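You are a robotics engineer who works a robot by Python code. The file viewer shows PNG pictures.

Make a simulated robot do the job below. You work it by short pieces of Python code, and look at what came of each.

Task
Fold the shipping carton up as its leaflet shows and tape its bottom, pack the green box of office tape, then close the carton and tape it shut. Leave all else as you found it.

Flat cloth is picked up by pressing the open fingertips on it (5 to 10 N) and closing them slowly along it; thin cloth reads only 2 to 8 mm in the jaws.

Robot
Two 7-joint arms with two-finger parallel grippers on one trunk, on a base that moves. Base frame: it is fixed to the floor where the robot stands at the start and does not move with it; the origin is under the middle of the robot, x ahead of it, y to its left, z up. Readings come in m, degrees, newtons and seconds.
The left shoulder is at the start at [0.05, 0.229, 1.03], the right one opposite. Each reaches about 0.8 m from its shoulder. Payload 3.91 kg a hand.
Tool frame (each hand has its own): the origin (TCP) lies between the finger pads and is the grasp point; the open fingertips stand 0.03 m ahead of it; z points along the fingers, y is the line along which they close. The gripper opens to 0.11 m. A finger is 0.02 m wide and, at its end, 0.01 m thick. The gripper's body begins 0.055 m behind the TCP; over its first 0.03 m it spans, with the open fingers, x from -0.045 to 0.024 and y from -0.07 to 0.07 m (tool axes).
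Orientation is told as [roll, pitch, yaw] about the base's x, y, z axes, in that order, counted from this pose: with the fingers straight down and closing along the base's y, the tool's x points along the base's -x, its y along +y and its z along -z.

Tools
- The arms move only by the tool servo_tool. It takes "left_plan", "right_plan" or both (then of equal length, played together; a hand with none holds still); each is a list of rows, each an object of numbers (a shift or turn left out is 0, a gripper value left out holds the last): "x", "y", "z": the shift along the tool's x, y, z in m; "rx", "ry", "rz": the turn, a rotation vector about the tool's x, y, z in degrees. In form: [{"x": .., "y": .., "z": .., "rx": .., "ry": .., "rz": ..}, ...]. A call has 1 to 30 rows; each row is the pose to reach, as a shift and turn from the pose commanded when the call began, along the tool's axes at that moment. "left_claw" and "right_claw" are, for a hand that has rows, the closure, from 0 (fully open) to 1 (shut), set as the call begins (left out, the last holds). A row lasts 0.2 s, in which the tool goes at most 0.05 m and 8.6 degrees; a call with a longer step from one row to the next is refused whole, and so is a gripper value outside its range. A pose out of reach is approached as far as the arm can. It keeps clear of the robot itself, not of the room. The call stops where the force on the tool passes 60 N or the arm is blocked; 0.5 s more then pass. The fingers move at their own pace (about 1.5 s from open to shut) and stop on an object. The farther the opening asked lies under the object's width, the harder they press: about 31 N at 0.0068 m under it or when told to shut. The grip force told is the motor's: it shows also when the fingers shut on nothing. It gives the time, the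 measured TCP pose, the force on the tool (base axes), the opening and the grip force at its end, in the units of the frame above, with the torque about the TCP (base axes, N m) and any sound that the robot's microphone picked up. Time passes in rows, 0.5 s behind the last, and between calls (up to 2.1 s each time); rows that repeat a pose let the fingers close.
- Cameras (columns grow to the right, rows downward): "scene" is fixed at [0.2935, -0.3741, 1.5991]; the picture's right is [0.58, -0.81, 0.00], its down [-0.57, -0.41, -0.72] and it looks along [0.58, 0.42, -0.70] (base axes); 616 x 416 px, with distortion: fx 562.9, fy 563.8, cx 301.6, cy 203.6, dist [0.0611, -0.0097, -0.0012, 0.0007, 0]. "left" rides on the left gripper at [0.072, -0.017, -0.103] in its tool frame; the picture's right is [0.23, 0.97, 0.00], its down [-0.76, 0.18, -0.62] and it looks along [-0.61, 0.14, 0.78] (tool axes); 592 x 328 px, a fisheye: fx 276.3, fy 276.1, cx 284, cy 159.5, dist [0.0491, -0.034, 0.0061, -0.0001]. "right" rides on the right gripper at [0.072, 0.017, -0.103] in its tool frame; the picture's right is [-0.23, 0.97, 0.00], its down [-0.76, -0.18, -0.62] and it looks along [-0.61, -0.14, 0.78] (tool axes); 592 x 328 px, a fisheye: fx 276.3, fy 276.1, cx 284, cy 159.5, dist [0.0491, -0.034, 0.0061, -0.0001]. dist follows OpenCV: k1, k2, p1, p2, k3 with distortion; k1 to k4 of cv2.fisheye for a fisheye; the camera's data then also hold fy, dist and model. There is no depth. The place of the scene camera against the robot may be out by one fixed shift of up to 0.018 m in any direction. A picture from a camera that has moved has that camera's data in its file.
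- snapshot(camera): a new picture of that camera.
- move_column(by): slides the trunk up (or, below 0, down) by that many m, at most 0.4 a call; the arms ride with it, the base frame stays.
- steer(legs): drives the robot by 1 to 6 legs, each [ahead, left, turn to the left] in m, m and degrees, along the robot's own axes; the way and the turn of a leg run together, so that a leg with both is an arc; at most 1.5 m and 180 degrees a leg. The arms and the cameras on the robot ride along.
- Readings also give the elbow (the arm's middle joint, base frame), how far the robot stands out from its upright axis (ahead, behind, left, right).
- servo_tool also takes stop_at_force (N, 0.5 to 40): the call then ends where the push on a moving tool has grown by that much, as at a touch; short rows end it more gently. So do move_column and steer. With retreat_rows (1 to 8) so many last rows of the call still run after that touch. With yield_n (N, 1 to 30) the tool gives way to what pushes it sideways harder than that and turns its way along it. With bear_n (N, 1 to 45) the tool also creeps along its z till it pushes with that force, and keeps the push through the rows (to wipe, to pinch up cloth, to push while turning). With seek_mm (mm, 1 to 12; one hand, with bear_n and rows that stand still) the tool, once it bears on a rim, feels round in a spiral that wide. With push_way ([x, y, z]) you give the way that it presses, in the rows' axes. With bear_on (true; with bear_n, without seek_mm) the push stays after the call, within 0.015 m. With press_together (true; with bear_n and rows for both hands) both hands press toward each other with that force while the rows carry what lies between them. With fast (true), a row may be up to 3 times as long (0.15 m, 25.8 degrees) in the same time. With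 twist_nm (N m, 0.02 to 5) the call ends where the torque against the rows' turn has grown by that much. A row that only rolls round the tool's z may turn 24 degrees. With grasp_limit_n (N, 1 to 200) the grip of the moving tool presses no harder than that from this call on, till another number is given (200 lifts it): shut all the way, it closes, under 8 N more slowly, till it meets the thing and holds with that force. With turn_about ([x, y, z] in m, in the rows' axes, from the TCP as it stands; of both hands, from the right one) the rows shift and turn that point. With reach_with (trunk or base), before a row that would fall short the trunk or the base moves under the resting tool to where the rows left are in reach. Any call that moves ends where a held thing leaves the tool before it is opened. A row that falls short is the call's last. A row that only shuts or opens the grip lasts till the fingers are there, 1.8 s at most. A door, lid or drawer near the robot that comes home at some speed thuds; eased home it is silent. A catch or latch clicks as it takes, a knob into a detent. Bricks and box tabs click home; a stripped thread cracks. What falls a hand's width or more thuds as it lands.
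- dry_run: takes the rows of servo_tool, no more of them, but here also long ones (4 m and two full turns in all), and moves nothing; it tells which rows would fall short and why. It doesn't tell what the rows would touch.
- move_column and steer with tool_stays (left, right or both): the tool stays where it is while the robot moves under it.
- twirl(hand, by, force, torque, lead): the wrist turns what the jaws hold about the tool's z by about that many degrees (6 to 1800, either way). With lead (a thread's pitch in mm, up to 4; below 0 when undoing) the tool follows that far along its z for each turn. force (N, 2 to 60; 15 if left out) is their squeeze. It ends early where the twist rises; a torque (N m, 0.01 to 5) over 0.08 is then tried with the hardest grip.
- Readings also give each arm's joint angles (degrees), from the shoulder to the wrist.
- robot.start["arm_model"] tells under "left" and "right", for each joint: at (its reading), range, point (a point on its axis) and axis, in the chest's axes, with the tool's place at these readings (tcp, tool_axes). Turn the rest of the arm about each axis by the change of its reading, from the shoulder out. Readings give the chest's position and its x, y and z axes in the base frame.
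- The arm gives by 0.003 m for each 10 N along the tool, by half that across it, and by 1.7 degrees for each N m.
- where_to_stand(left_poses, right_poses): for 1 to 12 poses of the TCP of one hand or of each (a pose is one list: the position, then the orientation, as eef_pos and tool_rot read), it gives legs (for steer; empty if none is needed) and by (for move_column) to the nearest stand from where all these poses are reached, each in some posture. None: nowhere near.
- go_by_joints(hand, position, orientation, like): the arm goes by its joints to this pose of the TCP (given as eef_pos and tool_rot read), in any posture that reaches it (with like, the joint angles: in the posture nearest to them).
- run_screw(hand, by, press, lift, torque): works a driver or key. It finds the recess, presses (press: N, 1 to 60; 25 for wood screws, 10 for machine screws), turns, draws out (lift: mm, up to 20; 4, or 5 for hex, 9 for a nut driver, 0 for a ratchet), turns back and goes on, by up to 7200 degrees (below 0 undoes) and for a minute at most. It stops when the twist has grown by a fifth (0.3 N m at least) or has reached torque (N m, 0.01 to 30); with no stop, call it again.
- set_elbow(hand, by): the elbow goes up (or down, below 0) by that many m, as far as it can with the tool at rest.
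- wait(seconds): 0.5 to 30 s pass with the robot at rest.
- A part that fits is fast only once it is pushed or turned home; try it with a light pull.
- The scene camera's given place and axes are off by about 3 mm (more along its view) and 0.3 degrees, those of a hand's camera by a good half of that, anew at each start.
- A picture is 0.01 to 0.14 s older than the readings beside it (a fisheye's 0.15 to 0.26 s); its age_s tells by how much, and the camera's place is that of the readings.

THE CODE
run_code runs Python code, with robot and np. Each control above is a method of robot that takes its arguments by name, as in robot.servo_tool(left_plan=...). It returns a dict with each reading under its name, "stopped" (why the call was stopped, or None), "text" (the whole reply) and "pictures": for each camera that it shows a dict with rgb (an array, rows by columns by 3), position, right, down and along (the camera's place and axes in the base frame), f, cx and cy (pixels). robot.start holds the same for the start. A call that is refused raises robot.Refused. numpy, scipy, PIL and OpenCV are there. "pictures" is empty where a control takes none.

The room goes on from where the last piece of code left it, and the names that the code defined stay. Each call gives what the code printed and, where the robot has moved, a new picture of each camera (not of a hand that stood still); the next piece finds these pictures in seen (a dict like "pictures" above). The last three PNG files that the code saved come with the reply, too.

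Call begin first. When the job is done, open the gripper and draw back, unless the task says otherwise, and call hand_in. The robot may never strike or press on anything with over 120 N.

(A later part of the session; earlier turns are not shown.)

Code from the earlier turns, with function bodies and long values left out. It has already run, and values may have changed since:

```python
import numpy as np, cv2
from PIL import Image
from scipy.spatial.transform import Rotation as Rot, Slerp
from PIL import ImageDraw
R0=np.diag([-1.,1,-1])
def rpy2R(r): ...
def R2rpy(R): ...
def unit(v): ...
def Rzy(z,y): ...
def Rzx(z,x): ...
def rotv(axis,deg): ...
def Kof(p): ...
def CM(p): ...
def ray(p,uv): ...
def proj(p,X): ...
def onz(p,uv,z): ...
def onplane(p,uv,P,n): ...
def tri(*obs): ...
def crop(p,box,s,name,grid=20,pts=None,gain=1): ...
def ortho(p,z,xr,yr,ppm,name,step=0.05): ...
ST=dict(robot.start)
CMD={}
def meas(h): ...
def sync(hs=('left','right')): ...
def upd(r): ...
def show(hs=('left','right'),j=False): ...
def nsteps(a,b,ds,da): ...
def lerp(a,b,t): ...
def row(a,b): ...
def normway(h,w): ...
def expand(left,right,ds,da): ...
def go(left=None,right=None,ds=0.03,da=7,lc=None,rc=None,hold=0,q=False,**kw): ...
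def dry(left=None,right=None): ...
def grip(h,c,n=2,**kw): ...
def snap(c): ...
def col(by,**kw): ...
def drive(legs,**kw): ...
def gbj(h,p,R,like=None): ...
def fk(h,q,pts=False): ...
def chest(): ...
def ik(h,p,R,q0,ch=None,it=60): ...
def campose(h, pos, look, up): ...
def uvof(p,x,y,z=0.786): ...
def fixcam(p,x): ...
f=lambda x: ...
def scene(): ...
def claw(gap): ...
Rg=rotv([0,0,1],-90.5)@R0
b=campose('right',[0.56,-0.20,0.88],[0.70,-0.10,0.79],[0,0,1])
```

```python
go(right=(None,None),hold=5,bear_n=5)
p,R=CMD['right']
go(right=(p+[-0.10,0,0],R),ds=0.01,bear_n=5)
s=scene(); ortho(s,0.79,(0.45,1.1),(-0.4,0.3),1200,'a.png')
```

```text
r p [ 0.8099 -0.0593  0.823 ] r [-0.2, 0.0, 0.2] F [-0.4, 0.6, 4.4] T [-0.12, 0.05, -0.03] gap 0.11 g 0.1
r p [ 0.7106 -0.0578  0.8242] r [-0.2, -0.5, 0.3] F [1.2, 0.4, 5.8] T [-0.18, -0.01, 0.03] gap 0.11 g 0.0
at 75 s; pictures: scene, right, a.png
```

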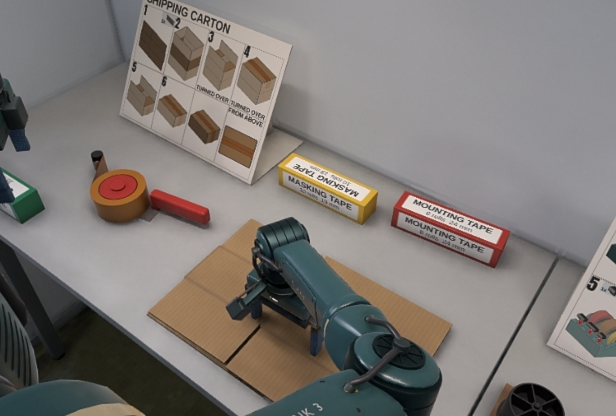

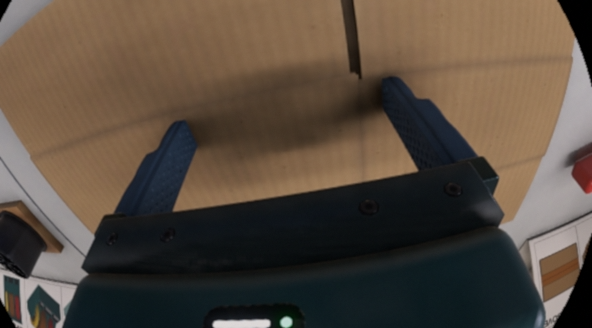

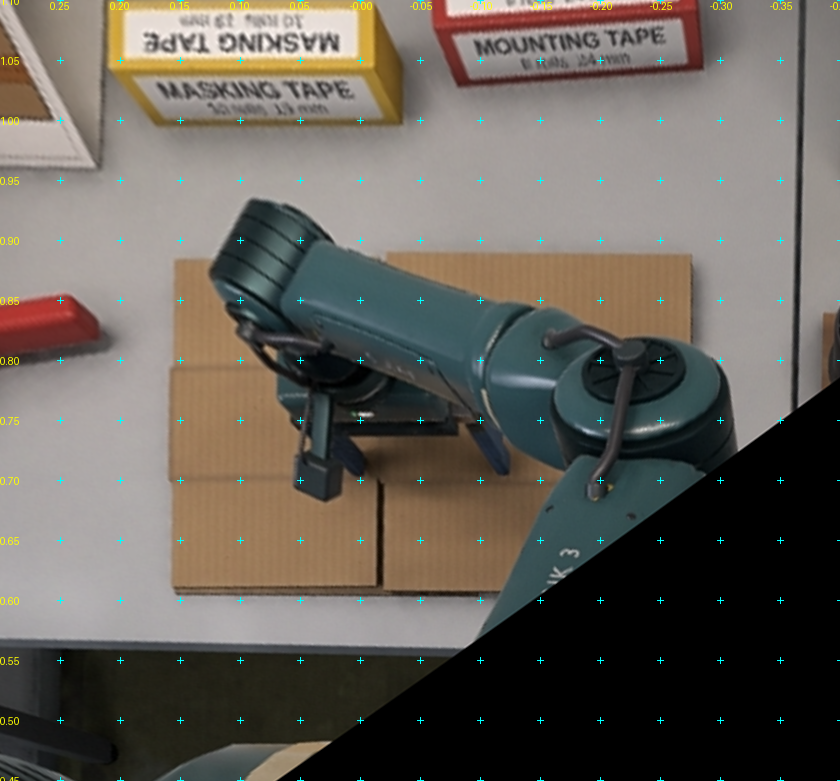

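```python
p,R=CMD['right']
go(right=(p+[-0.118,0,0],R0),ds=0.01,bear_n=5)
go(right=([0.60,-0.10,0.95],R0))
go(left=([0.58,0.30,1.05],R0))
drive([[-0.22,0,0]])
s=scene(); ortho(s,0.79,(0.35,1.0),(-0.4,0.3),1200,'a.png')
show(j=True); print(ST['chest position'])
```

```text
r p [ 0.5932 -0.0579  0.8237] r [-0.2, 0.1, -0.2] F [1.8, 1.1, 5.0] T [-0.08, -0.07, -0.01] gap 0.11 g 0.1
r p [ 0.6003 -0.1009  0.9463] r [0.0, 0.3, -0.2] F [-0.7, -1.1, -0.5] T [0.01, -0.01, -0.01] gap 0.11 g 0.0
l p [0.579  0.3    1.0503] r [0.0, -0.1, 0.0] F [0.2, 0.9, 0.1] T [-0.03, 0.02, -0.02] gap 0.1097 g 0.0
l p [0.3541 0.3008 1.0503] r [0.0, -0.4, -0.4] F [-0.5, 1.1, 0.7] T [-0.03, -0.02, -0.03] gap 0.1097 g 0.1
r p [ 0.3736 -0.1003  0.9467] r [0.0, 0.0, -0.4] F [-0.8, 0.9, 0.3] T [0.0, -0.06, -0.02] gap 0.11 g 0.0
base [0.0133, -0.0023, -0.6]
l p [0.3541 0.3008 1.0503] r [0.0, -0.4, -0.4] F [-0.5, 1.1, 0.7] T [-0.03, -0.02, -0.03] gap 0.1097 g 0.1 J [60.9, 74.8, -59.2, 128.9, 85.7, -96.4, 52.0] el [0.1565, 0.5222, 1.2091]
r p [ 0.3736 -0.1003  0.9467] r [0.0, 0.0, -0.4] F [-0.8, 0.9, 0.3] T [0.0, -0.06, -0.02] gap 0.11 g 0.0 J [70.8, 35.2, -90.0, 115.7, -108.7, 86.9, -99.1] el [0.3093, -0.3908, 1.1585]
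[0.0092, 0.0021, 1.2452]
at 83 s; pictures: scene, right, left, a.png
```

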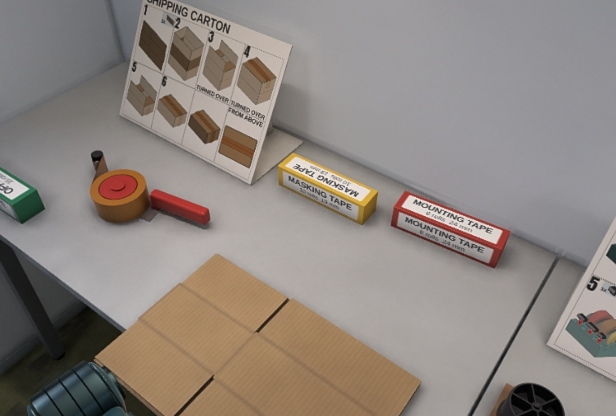

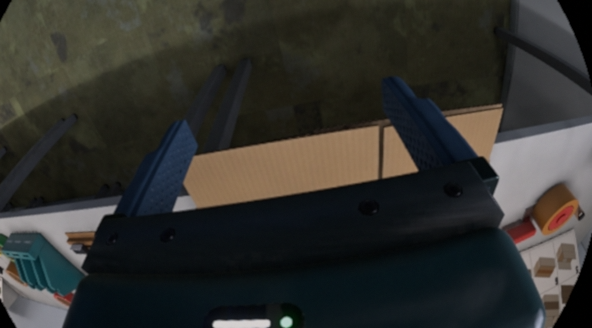

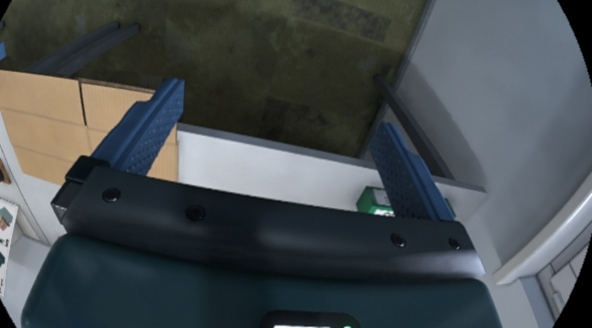

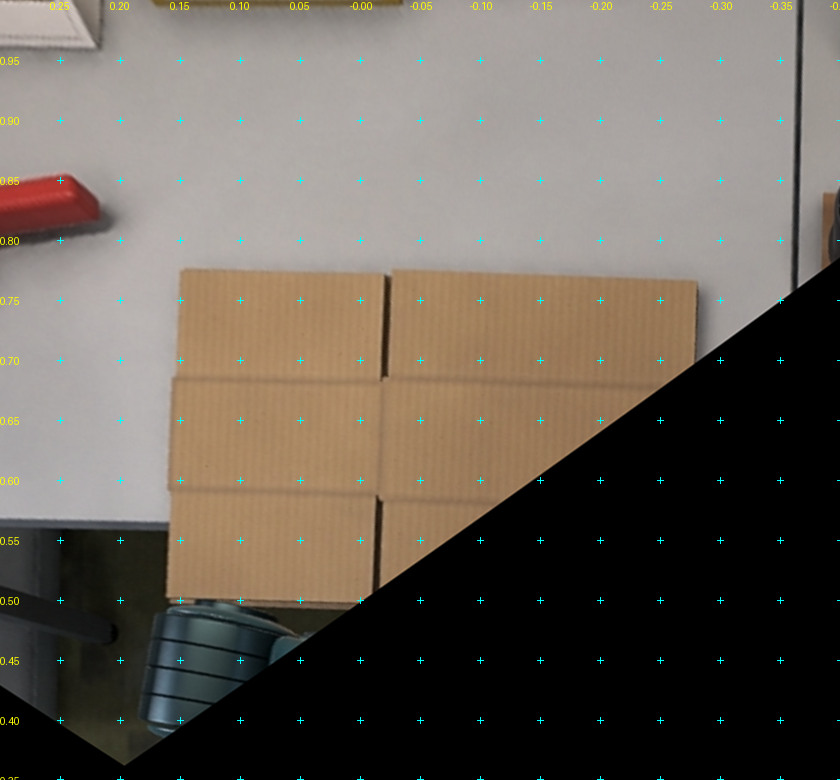

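```python
col(-0.12,tool_stays='both')
RH=Rzy([1,0,0],[0,0,1])
dry(right=[([0.40,-0.08,0.88],rotv([0,1,0],-45)@rotv([0,0,1],-60)@R0),([0.44,-0.06,0.79],RH),([0.52,-0.06,0.79],RH)])
q,e,ea,P=ik('right',[0.52,-0.06,0.79],RH,[30,20,-40,100,-60,30,0]); print(q,e,ea,P[3])
```

```text
l p [0.3578 0.3003 1.0515] r [0.0, -0.3, -0.4] F [-0.4, -1.0, -1.0] T [0.01, 0.02, -0.02] gap 0.1097 g 0.0
r p [ 0.376  -0.0992  0.9463] r [0.0, 0.3, -0.4] F [0.4, 0.4, 0.0] T [0.0, 0.01, 0.01] gap 0.11 g 0.1
chest [0.0118, 0.0008, 1.1281]
right hand would fall short: row 2, 3 (row 2: joint 3, 5 at its end (1 is at the shoulder); short by 0.062 m and 35.0 degrees; another posture of the arm reaches the last pose; with reach_with the robot looks for a place from which the rows are in reach)
[  -8.0152  -19.5367  -11.1878   88.5805 -137.9328  -11.8444 -152.2591] 3.8283582482295026e-16 2.316954833355965e-13 [ 0.0394 -0.1212  0.8374]
at 85 s; pictures: scene
```

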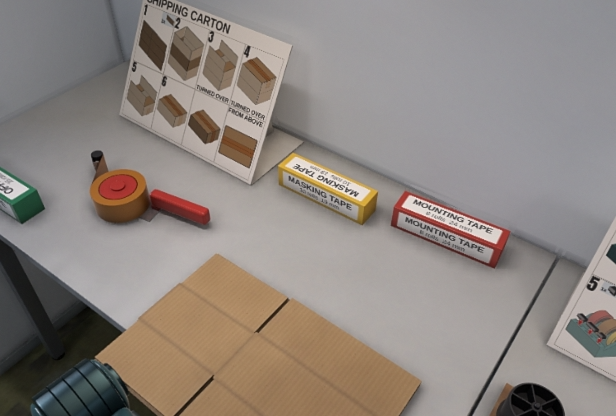

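```python
Z={}
for h in('left','right'):
    p,R,P,A=fk(h,np.zeros(7),True); Z[h]=(p,R,P,A); print(h,p,'\n',R,'\n',P,'\n',A)
```

```text
left [ 0.0499  0.229  -0.8001] 
 [[-1.     -0.0002 -0.    ]
 [-0.0002  1.      0.0001]
 [ 0.      0.0001 -1.    ]] 
 [[ 0.05    0.1646  0.    ]
 [ 0.05    0.229   0.    ]
 [ 0.05    0.229  -0.093 ]
 [ 0.07    0.229  -0.31  ]
 [ 0.05    0.229  -0.406 ]
 [ 0.0499  0.229  -0.6101]
 [ 0.0499  0.229  -0.6651]] 
 [[ 0.     -1.      0.    ]
 [ 1.      0.     -0.    ]
 [ 0.      0.0001  1.    ]
 [ 0.0001 -1.      0.0001]
 [ 0.0001  0.      1.    ]
 [ 0.0001 -1.      0.    ]
 [ 0.     -0.0001  1.    ]]
right [ 0.05   -0.2291 -0.8001] 
 [[-1.     -0.      0.    ]
 [-0.      1.     -0.0001]
 [-0.     -0.0001 -1.    ]] 
 [[ 0.05   -0.1646  0.    ]
 [ 0.05   -0.229   0.    ]
 [ 0.05   -0.229  -0.093 ]
 [ 0.0699 -0.229  -0.31  ]
 [ 0.0499 -0.2291 -0.4061]
 [ 0.0499 -0.2291 -0.6101]
 [ 0.05   -0.2291 -0.6651]] 
 [[ 0.     -1.      0.    ]
 [-1.      0.     -0.0001]
 [ 0.     -0.     -1.    ]
 [ 0.     -1.      0.0001]
 [ 0.     -0.0001 -1.    ]
 [ 0.     -1.      0.0001]
 [ 0.     -0.0001 -1.    ]]
at 85 s; pictures: none, as the robot has not moved
```

```python
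def Rx_(a): c,s=np.cos(a),np.sin(a); return np.array([[1,0,0],[0,c,-s],[0,s,c]])
def Ry_(a): c,s=np.cos(a),np.sin(a); return np.array([[c,0,s],[0,1,0],[-s,0,c]])
def Rz_(a): c,s=np.cos(a),np.sin(a); return np.array([[c,-s,0],[s,c,0],[0,0,1]])
def wrap(a): return (a+180)%360-180
LIM=np.array([[-64,168],[-15,145],[-90,90],[6,140],[-162,162],[-113,113],[-170,170]],float)
def postures(h,p,R,c=None,sws=np.arange(-40,125,7.5)):
    if c is None: c=np.array(ST['chest position'])
    sg=1 if h=='left' else -1
    S=np.array(c)+[0.05,0.229*sg,0]; W=np.array(p)-R[:,2]*0.19; d=W-S; D=np.linalg.norm(d)
    l1=np.hypot(.02,.31); l2=np.hypot(.02,.30); cs=(D*D-l1*l1-l2*l2)/(2*l1*l2)
    if abs(cs)>=1: return []
    q4=np.arccos(cs)+np.arctan(.02/.31)+np.arctan(.02/.30)
    e0=np.array([.02,0,-.31]); w0=e0+Ry_(-q4)@np.array([-.02,0,-.30])
    a=unit(w0); b=unit(e0-a*(e0@a)); B0=np.c_[a,b,np.cross(a,b)]
    n=d/D; dn=np.array([-0.3,0,-1.]); dn=unit(dn-n*(dn@n)); out=np.cross(n,dn)*sg
    res=[]
    for sw in sws:
        bb=dn*np.cos(np.radians(sw))+out*np.sin(np.radians(sw))
        R3=np.c_[n,bb,np.cross(n,bb)]@B0.T
        A1,A2,A3=Rot.from_matrix(R3).as_euler('YXZ',degrees=True)
        E=S+R3@e0
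        Rw=(R3@Ry_(-q4)).T@R@R0
        b5,b6,b7=Rot.from_matrix(Rw).as_euler('ZYZ',degrees=True)
        for k,(c5,c6,c7) in enumerate(((b5,b6,b7),(b5+180,-b6,b7+180))):
            q=np.array([-A1,A2*sg,A3*sg,np.degrees(q4),wrap(c5*sg),-c6,wrap(c7*sg)])
            m=min((q-LIM[:,0]).min(),(LIM[:,1]-q).min())
            res.append((m,sw,q,E))
    return res
def best(h,p,R,c=None,n=4):
    rs=sorted(postures(h,p,R,c),key=lambda r:-r[0])
    for sgn in(1,-1):
        for r in [r for r in rs if r[2][5]*sgn>0][:n//2]: print('m%.0f sw%.0f'%r[:2],np.round(r[2]),np.round(r[3],2))
def pathcheck(h,way,c=None,ds=0.04,da=12,verbose=True,zmin=None):
    ps=[way[0]]
    for a,b in zip(way[:-1],way[1:]):
        k=nsteps(a,b,ds,da); ps+=[lerp(a,b,(j+1)/k) for j in range(k)]
    Ls=[[r for r in postures(h,p,R,c) if zmin is None or r[3][2]>zmin] for p,R in ps]
    if any(len(l)==0 for l in Ls):
        if verbose: print('out of reach at',[i for i,l in enumerate(Ls) if not l],'of',len(Ls))
        return -99,None
    V=np.array([r[0] for r in Ls[0]]); Qp=np.array([r[2] for r in Ls[0]]); back=[]
    for l in Ls[1:]:
        Q=np.array([r[2] for r in l]); m=np.array([r[0] for r in l])
        dq=abs(Q[:,None]-Qp[None]).max(2); sc=np.where(dq<35,V[None]-dq*1e-3,-200)
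        j=sc.argmax(1); V=np.minimum(sc.max(1),m); back.append(j); Qp=Q
    i=V.argmax(); v=V[i]; seq=[Ls[-1][i]]
    for k in range(len(back)-1,-1,-1):
        i=back[k][i]; seq.append(Ls[k][i])
    seq=seq[::-1]
    if verbose:
        print('margin %.0f'%v)
        for r in seq[::max(1,len(seq)//5)]+[seq[-1]]: print('  m%.0f sw%.0f'%r[:2],np.round(r[2]),np.round(r[3],2))
    return v,seq
best('right',*meas('right')); print(ST['right_joint angles'])
r=postures('left',*meas('left'))[20]; print(fk('left',r[2])[0]+chest()[0],meas('left')[0])
for h in('left','right'):
  for up in(1,-1):
    RHh=Rzy([1,0,0],[0,0,up]); print(h,up)
    way=[(np.array([0.44,-0.06,0.787]),RHh),(np.array([0.52,-0.06,0.787]),RHh),(np.array([0.56,-0.06,0.96]),rotv([0,1,0],45)@RHh),(np.array([0.60,-0.06,1.03]),rotv([0,1,0],90)@RHh)]
    pathcheck(h,way,c=[0.05,0,1.1])
```

```text
m11 sw88 [ 81.  35. -79. 120. -93.  99. -96.] [ 0.32 -0.39  1.09]
m8 sw80 [ 74.  34. -71. 120. -97. 105. -97.] [ 0.32 -0.38  1.06]
m11 sw88 [ 81.  35. -79. 120.  87. -99.  84.] [ 0.32 -0.39  1.09]
m8 sw80 [  74.   34.  -71.  120.   83. -105.   83.] [ 0.32 -0.38  1.06]
[82.3, 35.3, -79.8, 119.5, -92.4, 98.1, -96.6]
[0.3578 0.3003 1.0515] [0.3578 0.3003 1.0515]
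left 1
margin 4
  m17 sw28 [  7.   2. -69.  92. -82. -69.  -3.] [0.14 0.22 0.79]
  m17 sw42 [ 21.   2. -72.  83. -70. -70.   2.] [0.22 0.22 0.81]
  m17 sw50 [ 34.   2. -71.  99. -35. -84. -19.] [0.28 0.22 0.85]
  m14 sw72 [ 62.   4. -75. 101.   9. -99. -14.] [0.38 0.23 0.96]
  m13 sw88 [ 84.   4. -77.  88.  50. -97. -13.] [0.41 0.23 1.07]
  m12 sw88 [  93.   -3.  -74.   61.   75. -100.  -28.] [0.41 0.19 1.12]
  m4 sw95 [ 100.  -11.  -80.   38.   90. -102.  -40.] [0.4  0.15 1.16]
left -1
margin -8
  m-6 sw12 [ -3.  -3. -59.  92. -92. -59. 176.] [0.09 0.2  0.79]
  m-8 sw12 [  5.  -8. -49.  83. -90. -50. 178.] [0.14 0.17 0.8 ]
  m7 sw20 [ 15.  -8. -51.  99. -50. -68. 143.] [0.19 0.17 0.81]
  m2 sw28 [ 33. -13. -47. 101. -24. -95. 132.] [0.27 0.15 0.86]
  m-4 sw28 [  51.  -19.  -36.   88.   -5. -113.  128.] [0.33 0.12 0.93]
  m-7 sw35 [  72.  -19.  -32.   61.   22. -120.  133.] [0.38 0.12 1.03]
  m-7 sw35 [  84.  -22.  -27.   38.   29. -119.  129.] [0.38 0.1  1.09]
right 1
margin -8
  m-8 sw12 [-14.  11. -44. 109. -91. -45. 178.] [ 0.04 -0.27  0.8 ]
  m-6 sw20 [ -1.   9. -42. 100. -81. -43. 176.] [ 0.11 -0.26  0.79]
  m19 sw42 [ 21.  19. -55. 116. -33. -73. 151.] [ 0.22 -0.31  0.83]
  m16 sw42 [ 37.  13. -47. 118.  -4. -97. 137.] [ 0.29 -0.28  0.86]
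  m-2 sw42 [  54.    7.  -40.  105.   20. -115.  135.] [ 0.36 -0.25  0.93]
  m-4 sw58 [  76.   10.  -49.   80.   55. -117.  143.] [ 0.4  -0.27  1.04]
  m-8 sw58 [  83.    5.  -50.   63.   62. -121.  137.] [ 0.41 -0.24  1.07]
right -1
margin 8
  m31 sw28 [ -5.  18. -55. 109. -83. -57.  -1.] [ 0.09 -0.31  0.8 ]
  m31 sw35 [  7.  16. -54. 100. -74. -54.  -1.] [ 0.15 -0.3   0.8 ]
  m24 sw50 [ 27.  22. -61. 116. -31. -77. -23.] [ 0.24 -0.33  0.84]
  m18 sw72 [ 60.  26. -71. 118.  14. -95. -17.] [ 0.35 -0.35  0.96]
  m15 sw80 [ 79.  24. -70. 105.  50. -98. -19.] [ 0.39 -0.34  1.05]
  m13 sw88 [ 94.  18. -77.  80.  81. -99. -30.] [ 0.4  -0.31  1.12]
  m8 sw88 [  97.   12.  -78.   63.   90. -105.  -38.] [ 0.4  -0.27  1.14]
at 85 s; pictures: none, as the robot has not moved
```

```python
def pick(h,p,R,sgn=-1,sw=None,c=None):
    rs=[r for r in postures(h,p,R,c) if r[2][5]*sgn>0]
    return max(rs,key=lambda r:r[0]-(0 if sw is None else 0.5*abs(r[1]-sw)))
RH=Rzy([1,0,0],[0,0,-1])
go(right=([0.38,-0.2,1.02],R0))
r=pick('right',[0.50,-0.2,1.0],RH); print(r)
gbj('right',[0.50,-0.2,1.0],RH,like=r[2])
dry(right=[([0.44,-0.1,0.9],RH),([0.44,-0.06,0.787],RH)])
```

```text
r p [ 0.3786 -0.2006  1.0197] r [0.3, -0.1, 0.0] F [-0.2, -0.1, 0.1] T [0.01, 0.03, -0.04] gap 0.11 g 0.0
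(np.float64(7.164284309129783), np.float64(-2.5), array([ -2.2261,  -3.7017,  -4.4666, 132.8357,  -6.6194, -40.7974, -88.8518]), array([ 0.0699, -0.2059,  0.8191]))
r p [ 0.5001 -0.2008  0.9998] r [-90.0, 0.1, 90.2] F [-0.3, 0.2, 0.1] T [-0.01, 0.0, 0.0] gap 0.11 g 0.0 J [61.8, 58.5, -88.7, 132.5, -28.3, -74.8, 6.9] el [0.2159, -0.4808, 1.0428]
every row is in reach
at 91 s; pictures: scene, right
```

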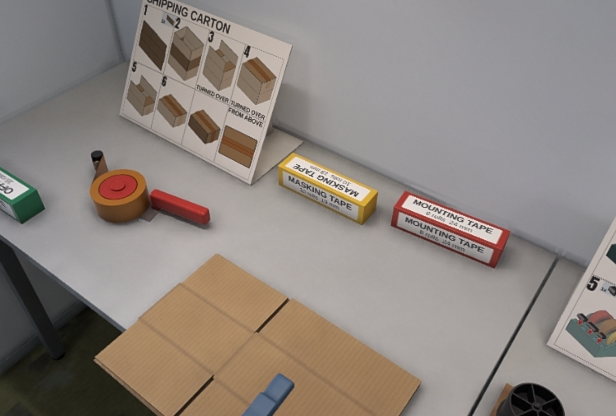

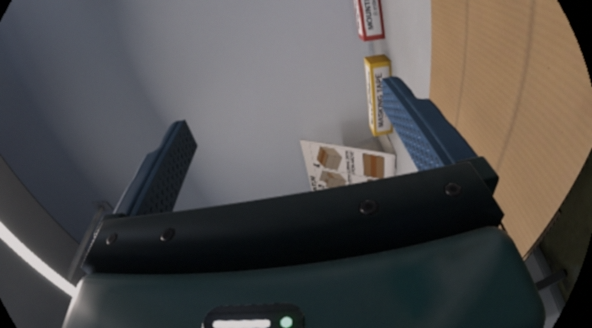

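```python
go(right=[([0.44,-0.15,0.92],RH),([0.44,-0.06,0.787],RH)],rc=claw(0.06))
show(['right'],True)
p=snap('right'); E1=p
def vplane(p,P0,u,v,ur,vr,ppm,name,step=0.02):
    P0=np.array(P0,float);u=np.array(u,float);v=np.array(v,float)
    us=np.arange(ur[0],ur[1],np.sign(ur[1]-ur[0])/ppm); vs=np.arange(vr[1],vr[0],-1/ppm)
    U,V=np.meshgrid(us,vs); P=P0+U.reshape(-1,1)*u+V.reshape(-1,1)*v
    uv=proj(p,P).reshape(U.shape+(2,)).astype(np.float32)
    I=Image.fromarray(cv2.remap(p['rgb'],uv[...,0],uv[...,1],cv2.INTER_CUBIC)); D=ImageDraw.Draw(I)
    ua=np.arange(np.ceil(min(ur)/step)*step,max(ur),step)
    for b in np.arange(np.ceil(vr[0]/step)*step,vr[1],step):
        r=(vr[1]-b)*ppm; D.text((0,r-5),'%.2f'%b,fill='yellow')
        for a in ua:
            c=abs(a-ur[0])*ppm; D.line([c-3,r,c+3,r],fill='cyan'); D.line([c,r-3,c,r+3],fill='cyan')
    for a in ua: D.text((abs(a-ur[0])*ppm-10,0),'%.2f'%a,fill='yellow')
    I.save(name)
vplane(p,[0.493,0,0],[0,1,0],[0,0,1],(0.06,-0.2),(0.74,0.85),4500,'a.png')
```

```text
r p [ 0.4402 -0.0605  0.785 ] r [-90.1, -0.1, 89.8] F [-0.6, 0.9, 0.5] T [-0.02, 0.01, -0.05] gap 0.0606 g 0.0
r p [ 0.4402 -0.0605  0.785 ] r [-90.1, -0.1, 89.8] F [-0.6, 0.9, 0.5] T [-0.02, 0.01, -0.05] gap 0.0606 g 0.0 J [38.8, 24.2, -101.9, 99.4, -55.0, -89.9, 18.7] el [0.2417, -0.3403, 0.8935]
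at 94 s; pictures: scene, right, a.png
```

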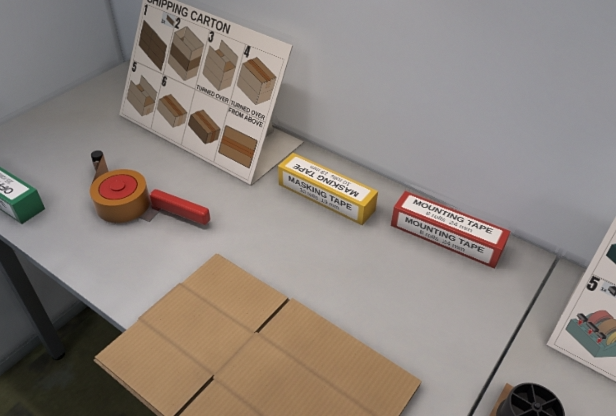

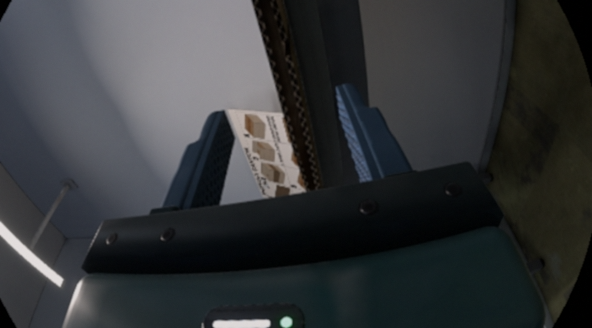

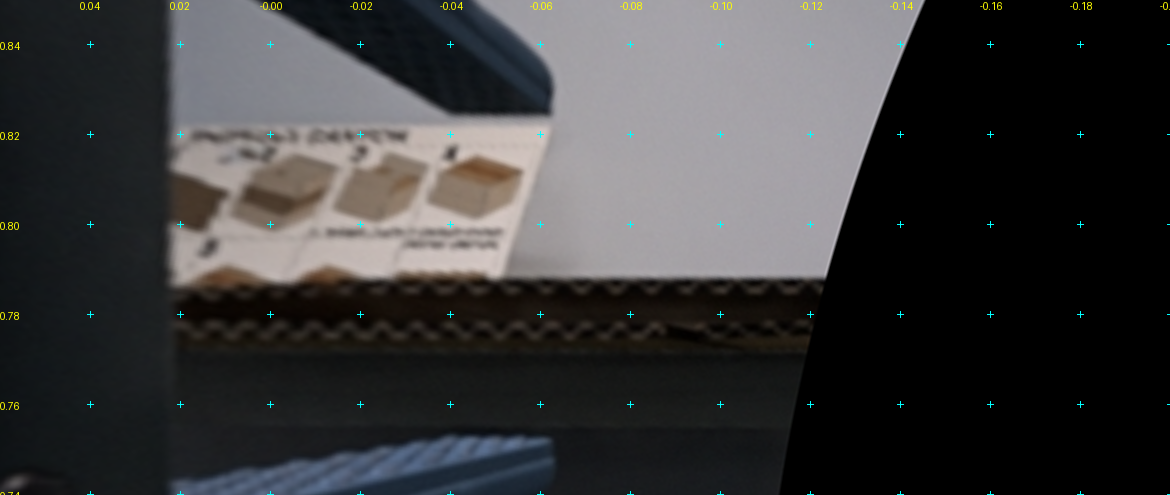

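```python
LIM[2]=[-140,140]
go(right=([0.521,-0.06,0.784],RH),ds=0.01,stop_at_force=5)
grip('right',1,3,grasp_limit_n=22)
def tiltpose(a,xf,zf):
    Ra=rotv([0,1,0],a); return (np.array([xf,-0.06,zf])+Ra@np.array([-0.254,0,0]),Ra@RH)
go(right=[tiltpose(a,0.775-a*0.0015,0.784+a*0.0004) for a in(5,10,20,30)],ds=0.012,da=3)
```

```text
r p [ 0.522  -0.0584  0.7843] r [-90.0, 0.0, 89.9] F [-0.3, 0.6, 0.2] T [-0.02, 0.01, -0.05] gap 0.0606 g 0.0
r p [ 0.521  -0.0586  0.786 ] r [-90.5, 0.0, 89.7] F [-1.1, -1.1, 5.5] T [-0.09, -0.19, 0.01] gap 0.0103 g 19.7
r p [ 0.5122 -0.0583  0.9244] r [-59.9, -0.1, 89.8] F [-0.1, 0.1, -1.4] T [0.02, 0.14, -0.05] gap 0.0103 g 19.6
at 103 s; pictures: scene, right
```

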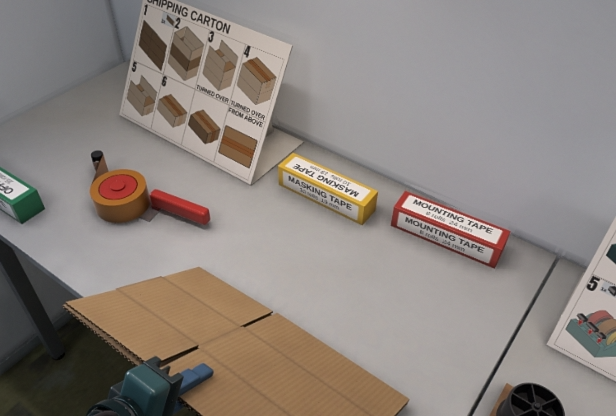

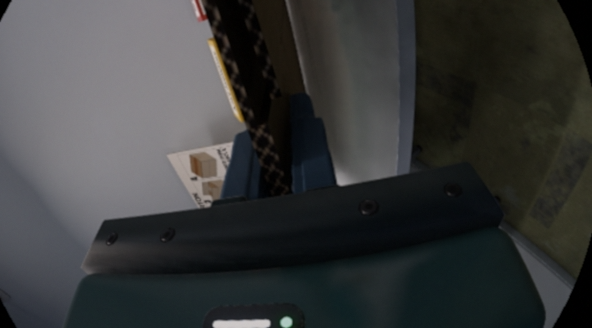

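```python
way=[tiltpose(45,0.69,0.80),tiltpose(60,0.64,0.805),tiltpose(75,0.59,0.81),tiltpose(90,0.54,0.81)]
dry(right=way)
go(right=way[:1],ds=0.015,da=3)
col(0.10,tool_stays='both')
go(right=way[1:],ds=0.015,da=3)
show(['right'],True)
```

```text
every row is in reach
r p [ 0.5127 -0.0593  0.9796] r [-44.9, -0.2, 89.8] F [-0.3, -0.2, -1.4] T [0.02, 0.12, 0.0] gap 0.0103 g 20.4
l p [0.3553 0.3004 1.05  ] r [0.0, -0.3, -0.4] F [0.2, -0.9, 0.5] T [-0.01, -0.01, -0.01] gap 0.1097 g 0.1
r p [ 0.5124 -0.0581  0.98  ] r [-45.1, 0.1, 89.9] F [0.4, -0.6, -1.8] T [0.0, 0.08, -0.01] gap 0.0103 g 19.9
chest [0.0116, 0.0026, 1.2265]
r p [ 0.5382 -0.0604  1.0643] r [-0.2, -0.2, 90.2] F [-0.9, -0.7, -1.4] T [0.03, 0.05, 0.01] gap 0.0103 g 20.1
r p [ 0.5382 -0.0604  1.0643] r [-0.2, -0.2, 90.2] F [-0.9, -0.7, -1.4] T [0.03, 0.05, 0.01] gap 0.0103 g 20.1 J [80.4, 15.0, -68.8, 75.5, 75.9, -105.2, -33.8] el [0.3602, -0.2922, 1.18]
at 110 s; pictures: scene, right
```

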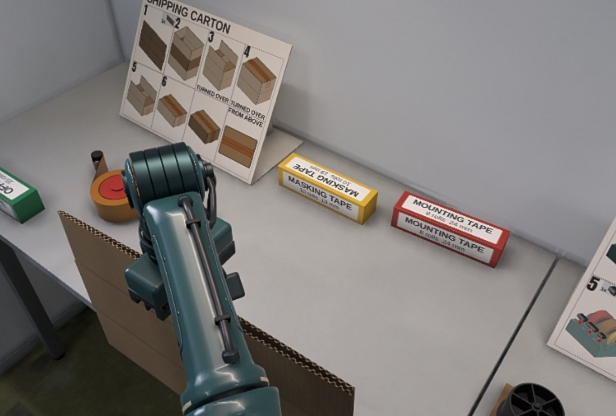

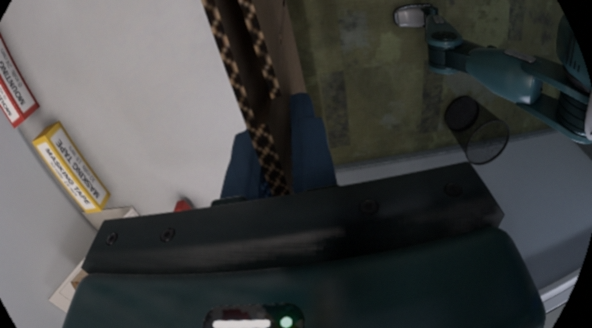

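```python
RD=rotv([0,0,1],90)@R0
go(right=([0.46,-0.06,1.07],RD),ds=0.015)
drive([[0.26,0,0]])
col(0.04,tool_stays='both')
go(right=([0.71,-0.04,1.06],RD),ds=0.015)
a=campose('left',[0.70,0.45,1.10],[0.71,0.15,0.92],[0,0,1]); print(a[0],R2rpy(a[1])); dry(left=a)
show(j=True)
```

```text
r p [ 0.4602 -0.0621  1.0695] r [-0.3, -0.2, 90.1] F [-0.2, 0.4, -1.3] T [0.01, -0.03, 0.01] gap 0.0103 g 19.4
l p [0.612  0.2966 1.0505] r [0.0, -0.3, -0.4] F [-0.1, 0.2, 0.7] T [-0.03, 0.02, 0.02] gap 0.1097 g 0.1
r p [ 0.7154 -0.0642  1.0687] r [-0.2, -0.2, 90.1] F [0.8, 0.3, -0.7] T [-0.01, 0.04, 0.03] gap 0.0103 g 19.9
base [0.2632, 0.0005, -0.6]
l p [0.6117 0.2972 1.0486] r [0.0, -0.3, -0.4] F [-0.3, 0.3, 0.5] T [0.02, -0.01, 0.01] gap 0.1097 g 0.1
r p [ 0.7152 -0.0647  1.0671] r [-0.2, -0.1, 90.1] F [-0.1, 0.0, -1.0] T [-0.01, 0.0, -0.02] gap 0.0103 g 20.3
chest [0.2671, -0.0001, 1.2656]
r p [ 0.7123 -0.0394  1.0613] r [-0.2, -0.1, 90.1] F [0.0, 1.0, -0.9] T [0.01, 0.0, 0.0] gap 0.0103 g 19.5
[0.7107 0.3312 1.0568] [ -5.6482 -35.4244 -88.0908]
every row is in reach
l p [0.6119 0.2968 1.0491] r [0.0, -0.3, -0.4] F [0.2, 0.2, -0.6] T [0.05, -0.01, 0.01] gap 0.1097 g 0.1 J [58.5, 74.8, -60.8, 128.5, 82.8, -93.7, 51.6] el [0.415, 0.5221, 1.2215]
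r p [ 0.7123 -0.0394  1.0613] r [-0.2, -0.1, 90.1] F [0.0, 1.0, -0.9] T [0.01, 0.0, 0.0] gap 0.0103 g 19.5 J [80.7, 20.0, -81.0, 95.5, 81.7, -96.3, -16.3] el [0.606, -0.3207, 1.2186]
at 116 s; pictures: scene, right, left
```

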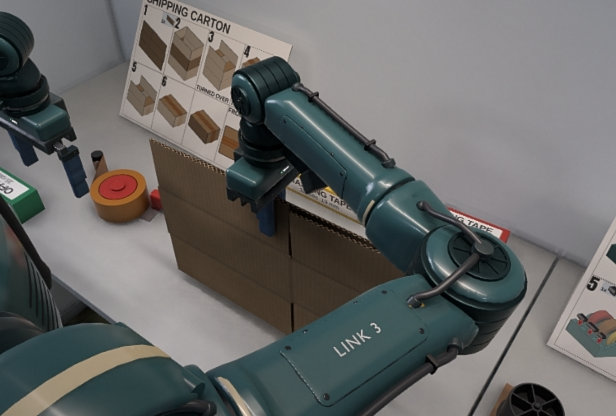

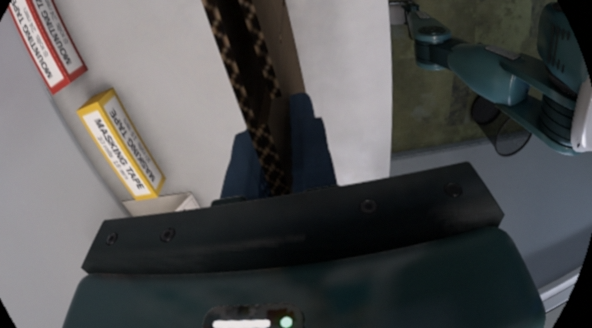

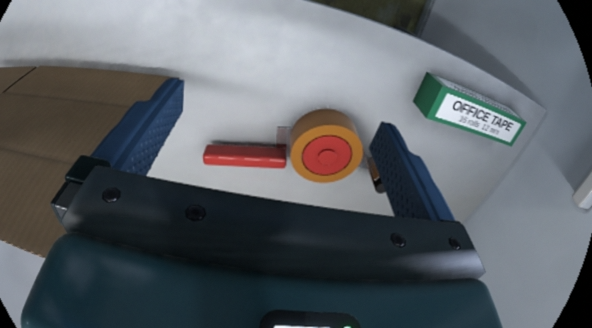

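```python
a=campose('left',[0.70,0.46,1.08],[0.71,0.15,0.92],[0,0,1])
go(left=a)
go(right=([0.71,-0.04,1.02],RD),ds=0.003,stop_at_force=1.5)
p=snap('left'); crop(p,(100,0,480,200),3,'a.png',gain=1.3)
```

```text
l p [0.7101 0.3382 1.0457] r [-5.8, -38.9, -87.9] F [0.2, 0.1, 0.5] T [-0.02, -0.03, 0.02] gap 0.1097 g 0.0
r p [ 0.7091 -0.0388  1.0389] r [-0.2, -0.1, 90.1] F [0.2, -0.6, -0.9] T [0.01, 0.0, 0.03] gap 0.0103 g 19.1
STOPPED stopped in row 10 (right hand): the force on the tool changed by as much as was asked; the commanded pose now lies on the row's line, as far along as the tool got
at 122 s; pictures: scene, right, left, a.png
```

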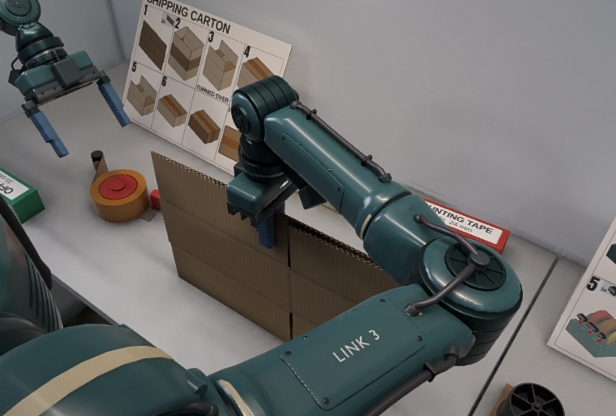

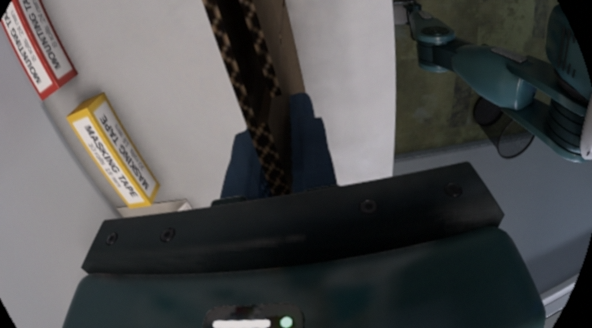

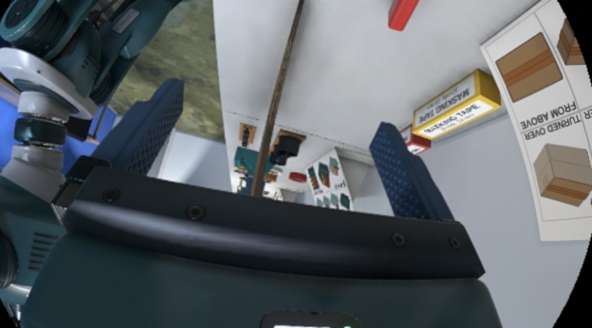

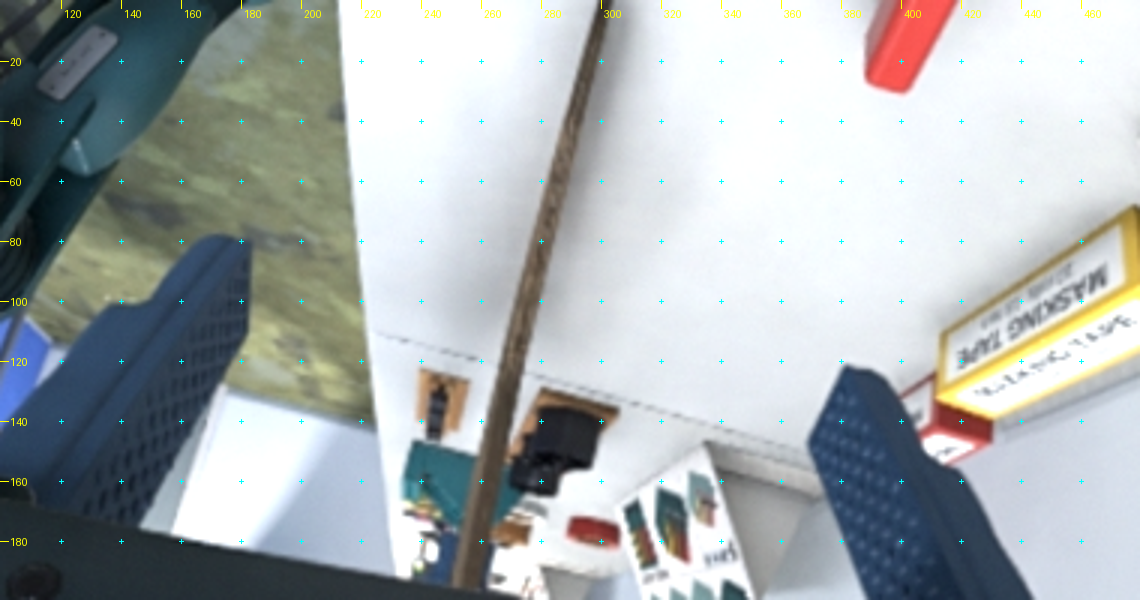

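```python
grip('right',claw(0.025),3)
p1=snap('right')
grip('right',claw(0.045),3)
p2=snap('right')
Image.fromarray(np.hstack([p1['rgb'],p2['rgb']])).save('a.png')
```

```text
r p [ 0.708  -0.038   1.0386] r [-0.2, -0.2, 90.1] F [-0.2, -0.2, -0.2] T [-0.05, -0.01, -0.01] gap 0.0251 g 0.1
r p [ 0.708  -0.038   1.0385] r [-0.2, -0.2, 90.1] F [0.0, 0.5, 0.2] T [0.0, 0.01, -0.01] gap 0.0455 g 0.0
at 124 s; pictures: scene, right, a.png
```

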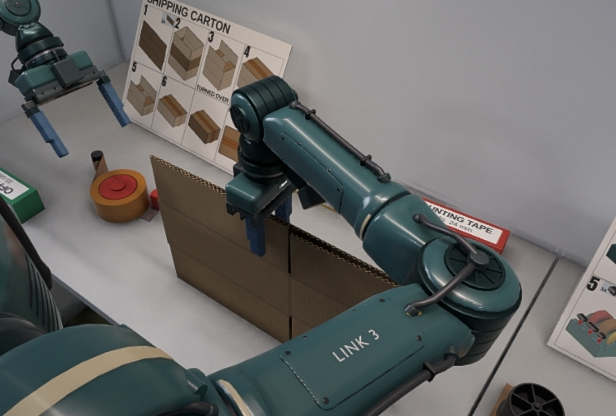

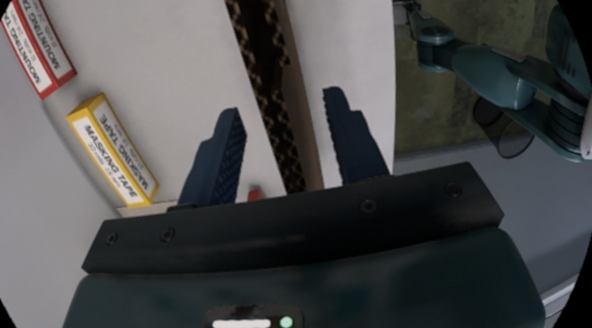

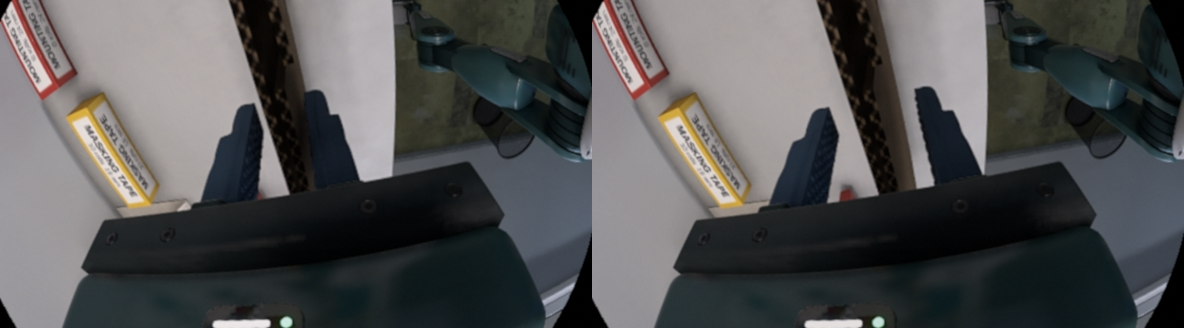

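```python
grip('right',1,3,grasp_limit_n=15)
go(right=[([0.708,-0.038,1.05],RD),([0.75,-0.05,1.05],RD)],ds=0.01)
go(right=([0.75,-0.05,1.034],RD),ds=0.002,stop_at_force=1.5)
show(j=True)
for cam in(1,-1):
  for tilt in(0,20):
    t=np.radians(tilt)
    RLf=Rzx([0,-np.cos(t),-np.sin(t)],[0,0,cam]); RRf=Rzx([0,np.cos(t),-np.sin(t)],[0,0,cam])
    print('cam',cam,'tilt',tilt)
    pathcheck('left',[(np.array([0.75,0.25,0.93]),RLf),(np.array([0.75,0.05,0.93]),RLf)],ds=0.1)
    pathcheck('right',[(np.array([0.75,-0.33,0.93]),RRf),(np.array([0.75,-0.13,0.93]),RRf)],ds=0.1)
```

```text
r p [ 0.708  -0.038   1.0385] r [-0.2, -0.1, 90.1] F [0.1, -0.9, 0.1] T [0.01, 0.0, 0.02] gap 0.01 g 17.2
r p [ 0.7504 -0.0497  1.0496] r [0.5, 0.0, 90.0] F [0.0, -0.1, -0.9] T [0.02, 0.01, -0.01] gap 0.0099 g 16.2
r p [ 0.7496 -0.0501  1.0396] r [0.3, 0.0, 90.0] F [-0.4, 0.0, -0.6] T [0.05, -0.04, 0.01] gap 0.0099 g 16.7
STOPPED stopped in row 8 (right hand): the force on the tool changed by as much as was asked; the commanded pose now lies on the row's line, as far along as the tool got
l p [0.7108 0.3382 1.0459] r [-5.9, -39.1, -87.9] F [-0.9, 0.2, -0.9] T [0.02, 0.0, 0.02] gap 0.1097 g 0.1 J [54.5, 69.5, -56.4, 86.2, 117.6, -85.0, -78.2] el [0.4305, 0.5114, 1.2027]
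r p [ 0.7496 -0.0501  1.0396] r [0.3, 0.0, 90.0] F [-0.4, 0.0, -0.6] T [0.05, -0.04, 0.01] gap 0.0099 g 16.7 J [79.1, 18.9, -81.5, 86.0, 79.6, -94.3, -24.7] el [0.6096, -0.3181, 1.2126]
STOPPED stopped in row 8 (right hand): the force on the tool changed by as much as was asked; the commanded pose now lies on the row's line, as far along as the tool got
cam 1 tilt 0
margin 22
  m22 sw95 [  51.   41.  -86.   41.   -3.   91. -127.] [0.51 0.42 1.11]
  m39 sw80 [  44.   38.  -72.   56.  -15.   74. -121.] [0.5  0.4  1.08]
  m44 sw72 [  42.   29.  -69.   61.  -20.   62. -117.] [0.51 0.36 1.06]
  m44 sw72 [  42.   29.  -69.   61.  -20.   62. -117.] [0.51 0.36 1.06]
out of reach at [0] of 3
cam 1 tilt 20
margin 42
  m42 sw95 [  57.   51.  -89.   60.  -19.   71. -117.] [0.5  0.46 1.15]
  m56 sw88 [  53.   46.  -82.   71.  -27.   57. -108.] [0.5  0.44 1.13]
  m51 sw80 [ 51.  36. -78.  75. -38.  47. -98.] [0.52 0.4  1.1 ]
  m51 sw80 [ 51.  36. -78.  75. -38.  47. -98.] [0.52 0.4  1.1 ]
margin 28
  m28 sw110 [  65.   50. -107.   44.   -5.   85. -127.] [ 0.51 -0.45  1.17]
  m46 sw95 [  58.   51.  -90.   63.  -19.   67. -116.] [ 0.5  -0.46  1.15]
  m57 sw88 [  54.   44.  -83.   72.  -27.   54. -107.] [ 0.51 -0.43  1.13]
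  m57 sw88 [  54.   44.  -83.   72.  -27.   54. -107.] [ 0.51 -0.43  1.13]
cam -1 tilt 0
margin 22
  m22 sw95 [ 51.  41. -86.  41.  -3.  91.  53.] [0.51 0.42 1.11]
  m39 sw80 [ 44.  38. -72.  56. -15.  74.  59.] [0.5  0.4  1.08]
  m44 sw72 [ 42.  29. -69.  61. -20.  62.  63.] [0.51 0.36 1.06]
  m44 sw72 [ 42.  29. -69.  61. -20.  62.  63.] [0.51 0.36 1.06]
out of reach at [0] of 3
cam -1 tilt 20
margin 42
  m42 sw95 [ 57.  51. -89.  60. -19.  71.  63.] [0.5  0.46 1.15]
  m56 sw88 [ 53.  46. -82.  71. -27.  57.  72.] [0.5  0.44 1.13]
  m51 sw80 [ 51.  36. -78.  75. -38.  47.  82.] [0.52 0.4  1.1 ]
  m51 sw80 [ 51.  36. -78.  75. -38.  47.  82.] [0.52 0.4  1.1 ]
margin 28
  m28 sw110 [  65.   50. -107.   44.   -5.   85.   53.] [ 0.51 -0.45  1.17]
  m46 sw95 [ 58.  51. -90.  63. -19.  67.  64.] [ 0.5  -0.46  1.15]
  m57 sw88 [ 54.  44. -83.  72. -27.  54.  73.] [ 0.51 -0.43  1.13]
  m57 sw88 [ 54.  44. -83.  72. -27.  54.  73.] [ 0.51 -0.43  1.13]
at 130 s; pictures: scene, right
```

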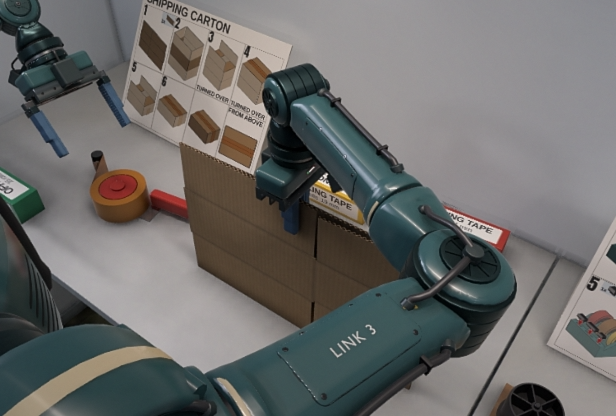

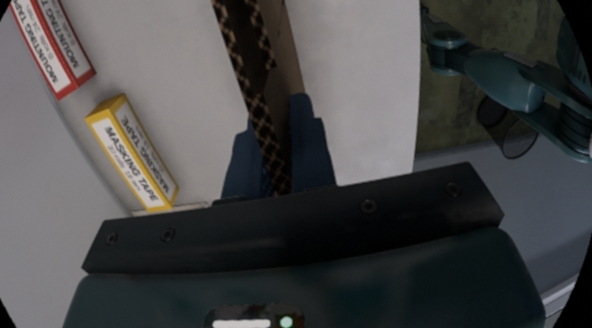

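```python
t=np.radians(5)
RLf=Rzx([0,-np.cos(t),-np.sin(t)],[0,0,1]); RRf=Rzx([0,np.cos(t),-np.sin(t)],[0,0,1])
go(left=([0.66,0.44,1.12],CMD['left'][1]))
t=np.radians(25); Rt=Rzx([0,-np.cos(t),-np.sin(t)],[0,0,1])
r=pick('left',[0.66,0.42,1.10],Rt,sgn=1,sw=85); print(r)
gbj('left',[0.66,0.42,1.10],Rt,like=r[2])
dry(left=[([0.75,0.24,0.935],RLf),([0.75,0.05,0.935],RLf)])
go(left=([0.75,0.24,0.935],RLf))
```

```text
l p [0.6597 0.441  1.1231] r [-5.9, -39.0, -87.9] F [0.0, -0.3, -1.0] T [0.02, 0.01, 0.01] gap 0.1097 g 0.0
(np.float64(22.028697647473507), np.float64(87.5), array([  73.7934,   83.0247,  -87.3077,   75.7201,  -24.589 ,   90.9713, -105.3574]), array([0.3733, 0.5342, 1.2497]))
l p [0.6602 0.4198 1.1009] r [-0.3, 64.9, 90.1] F [0.3, 0.7, -0.1] T [0.01, -0.01, 0.02] gap 0.1097 g 0.2 J [58.0, 83.7, -70.4, 76.0, -26.3, 91.1, -104.7] el [0.3713, 0.5307, 1.2465]
every row is in reach
l p [0.7463 0.2376 0.9317] r [3.0, 85.2, 92.3] F [0.2, -1.0, -0.7] T [0.0, 0.0, 0.07] gap 0.1097 g 0.1
at 138 s; pictures: scene, left
```

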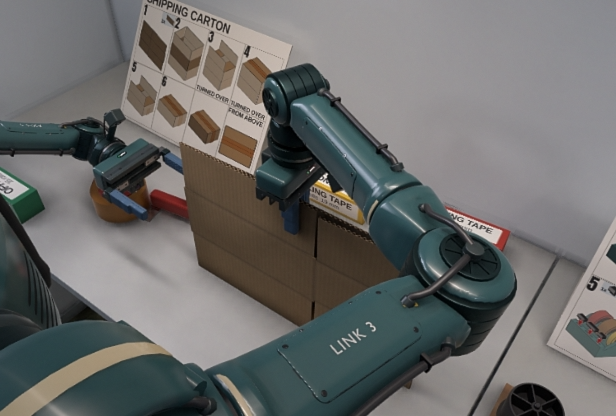

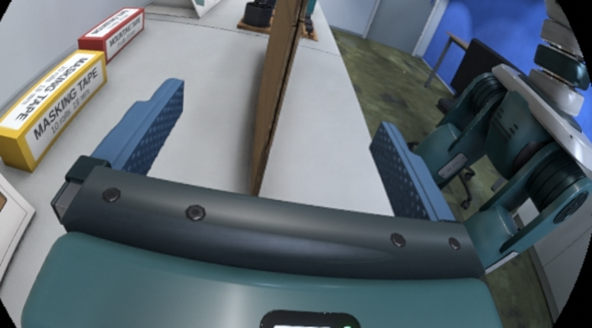

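```python
p=snap('left'); crop(p,(220,0,340,200),5,'a.png',gain=1.4)
s=scene(); print(onplane(s,(180.5,142.5),[0.75,0,0],[1,0,0]),onz(s,(199,265),0.78))
for uv in[(299,10),(281,80),(258,190)]: print(onplane(p,uv,[0,0.165,0],[0,1,0]))
```

```text
[0.75   0.1581 1.0632] [0.741  0.1623 0.78  ]
[0.7486 0.165  0.9783]
[0.7481 0.165  0.9294]
[0.7438 0.165  0.8137]
at 138 s; pictures: a.png
```

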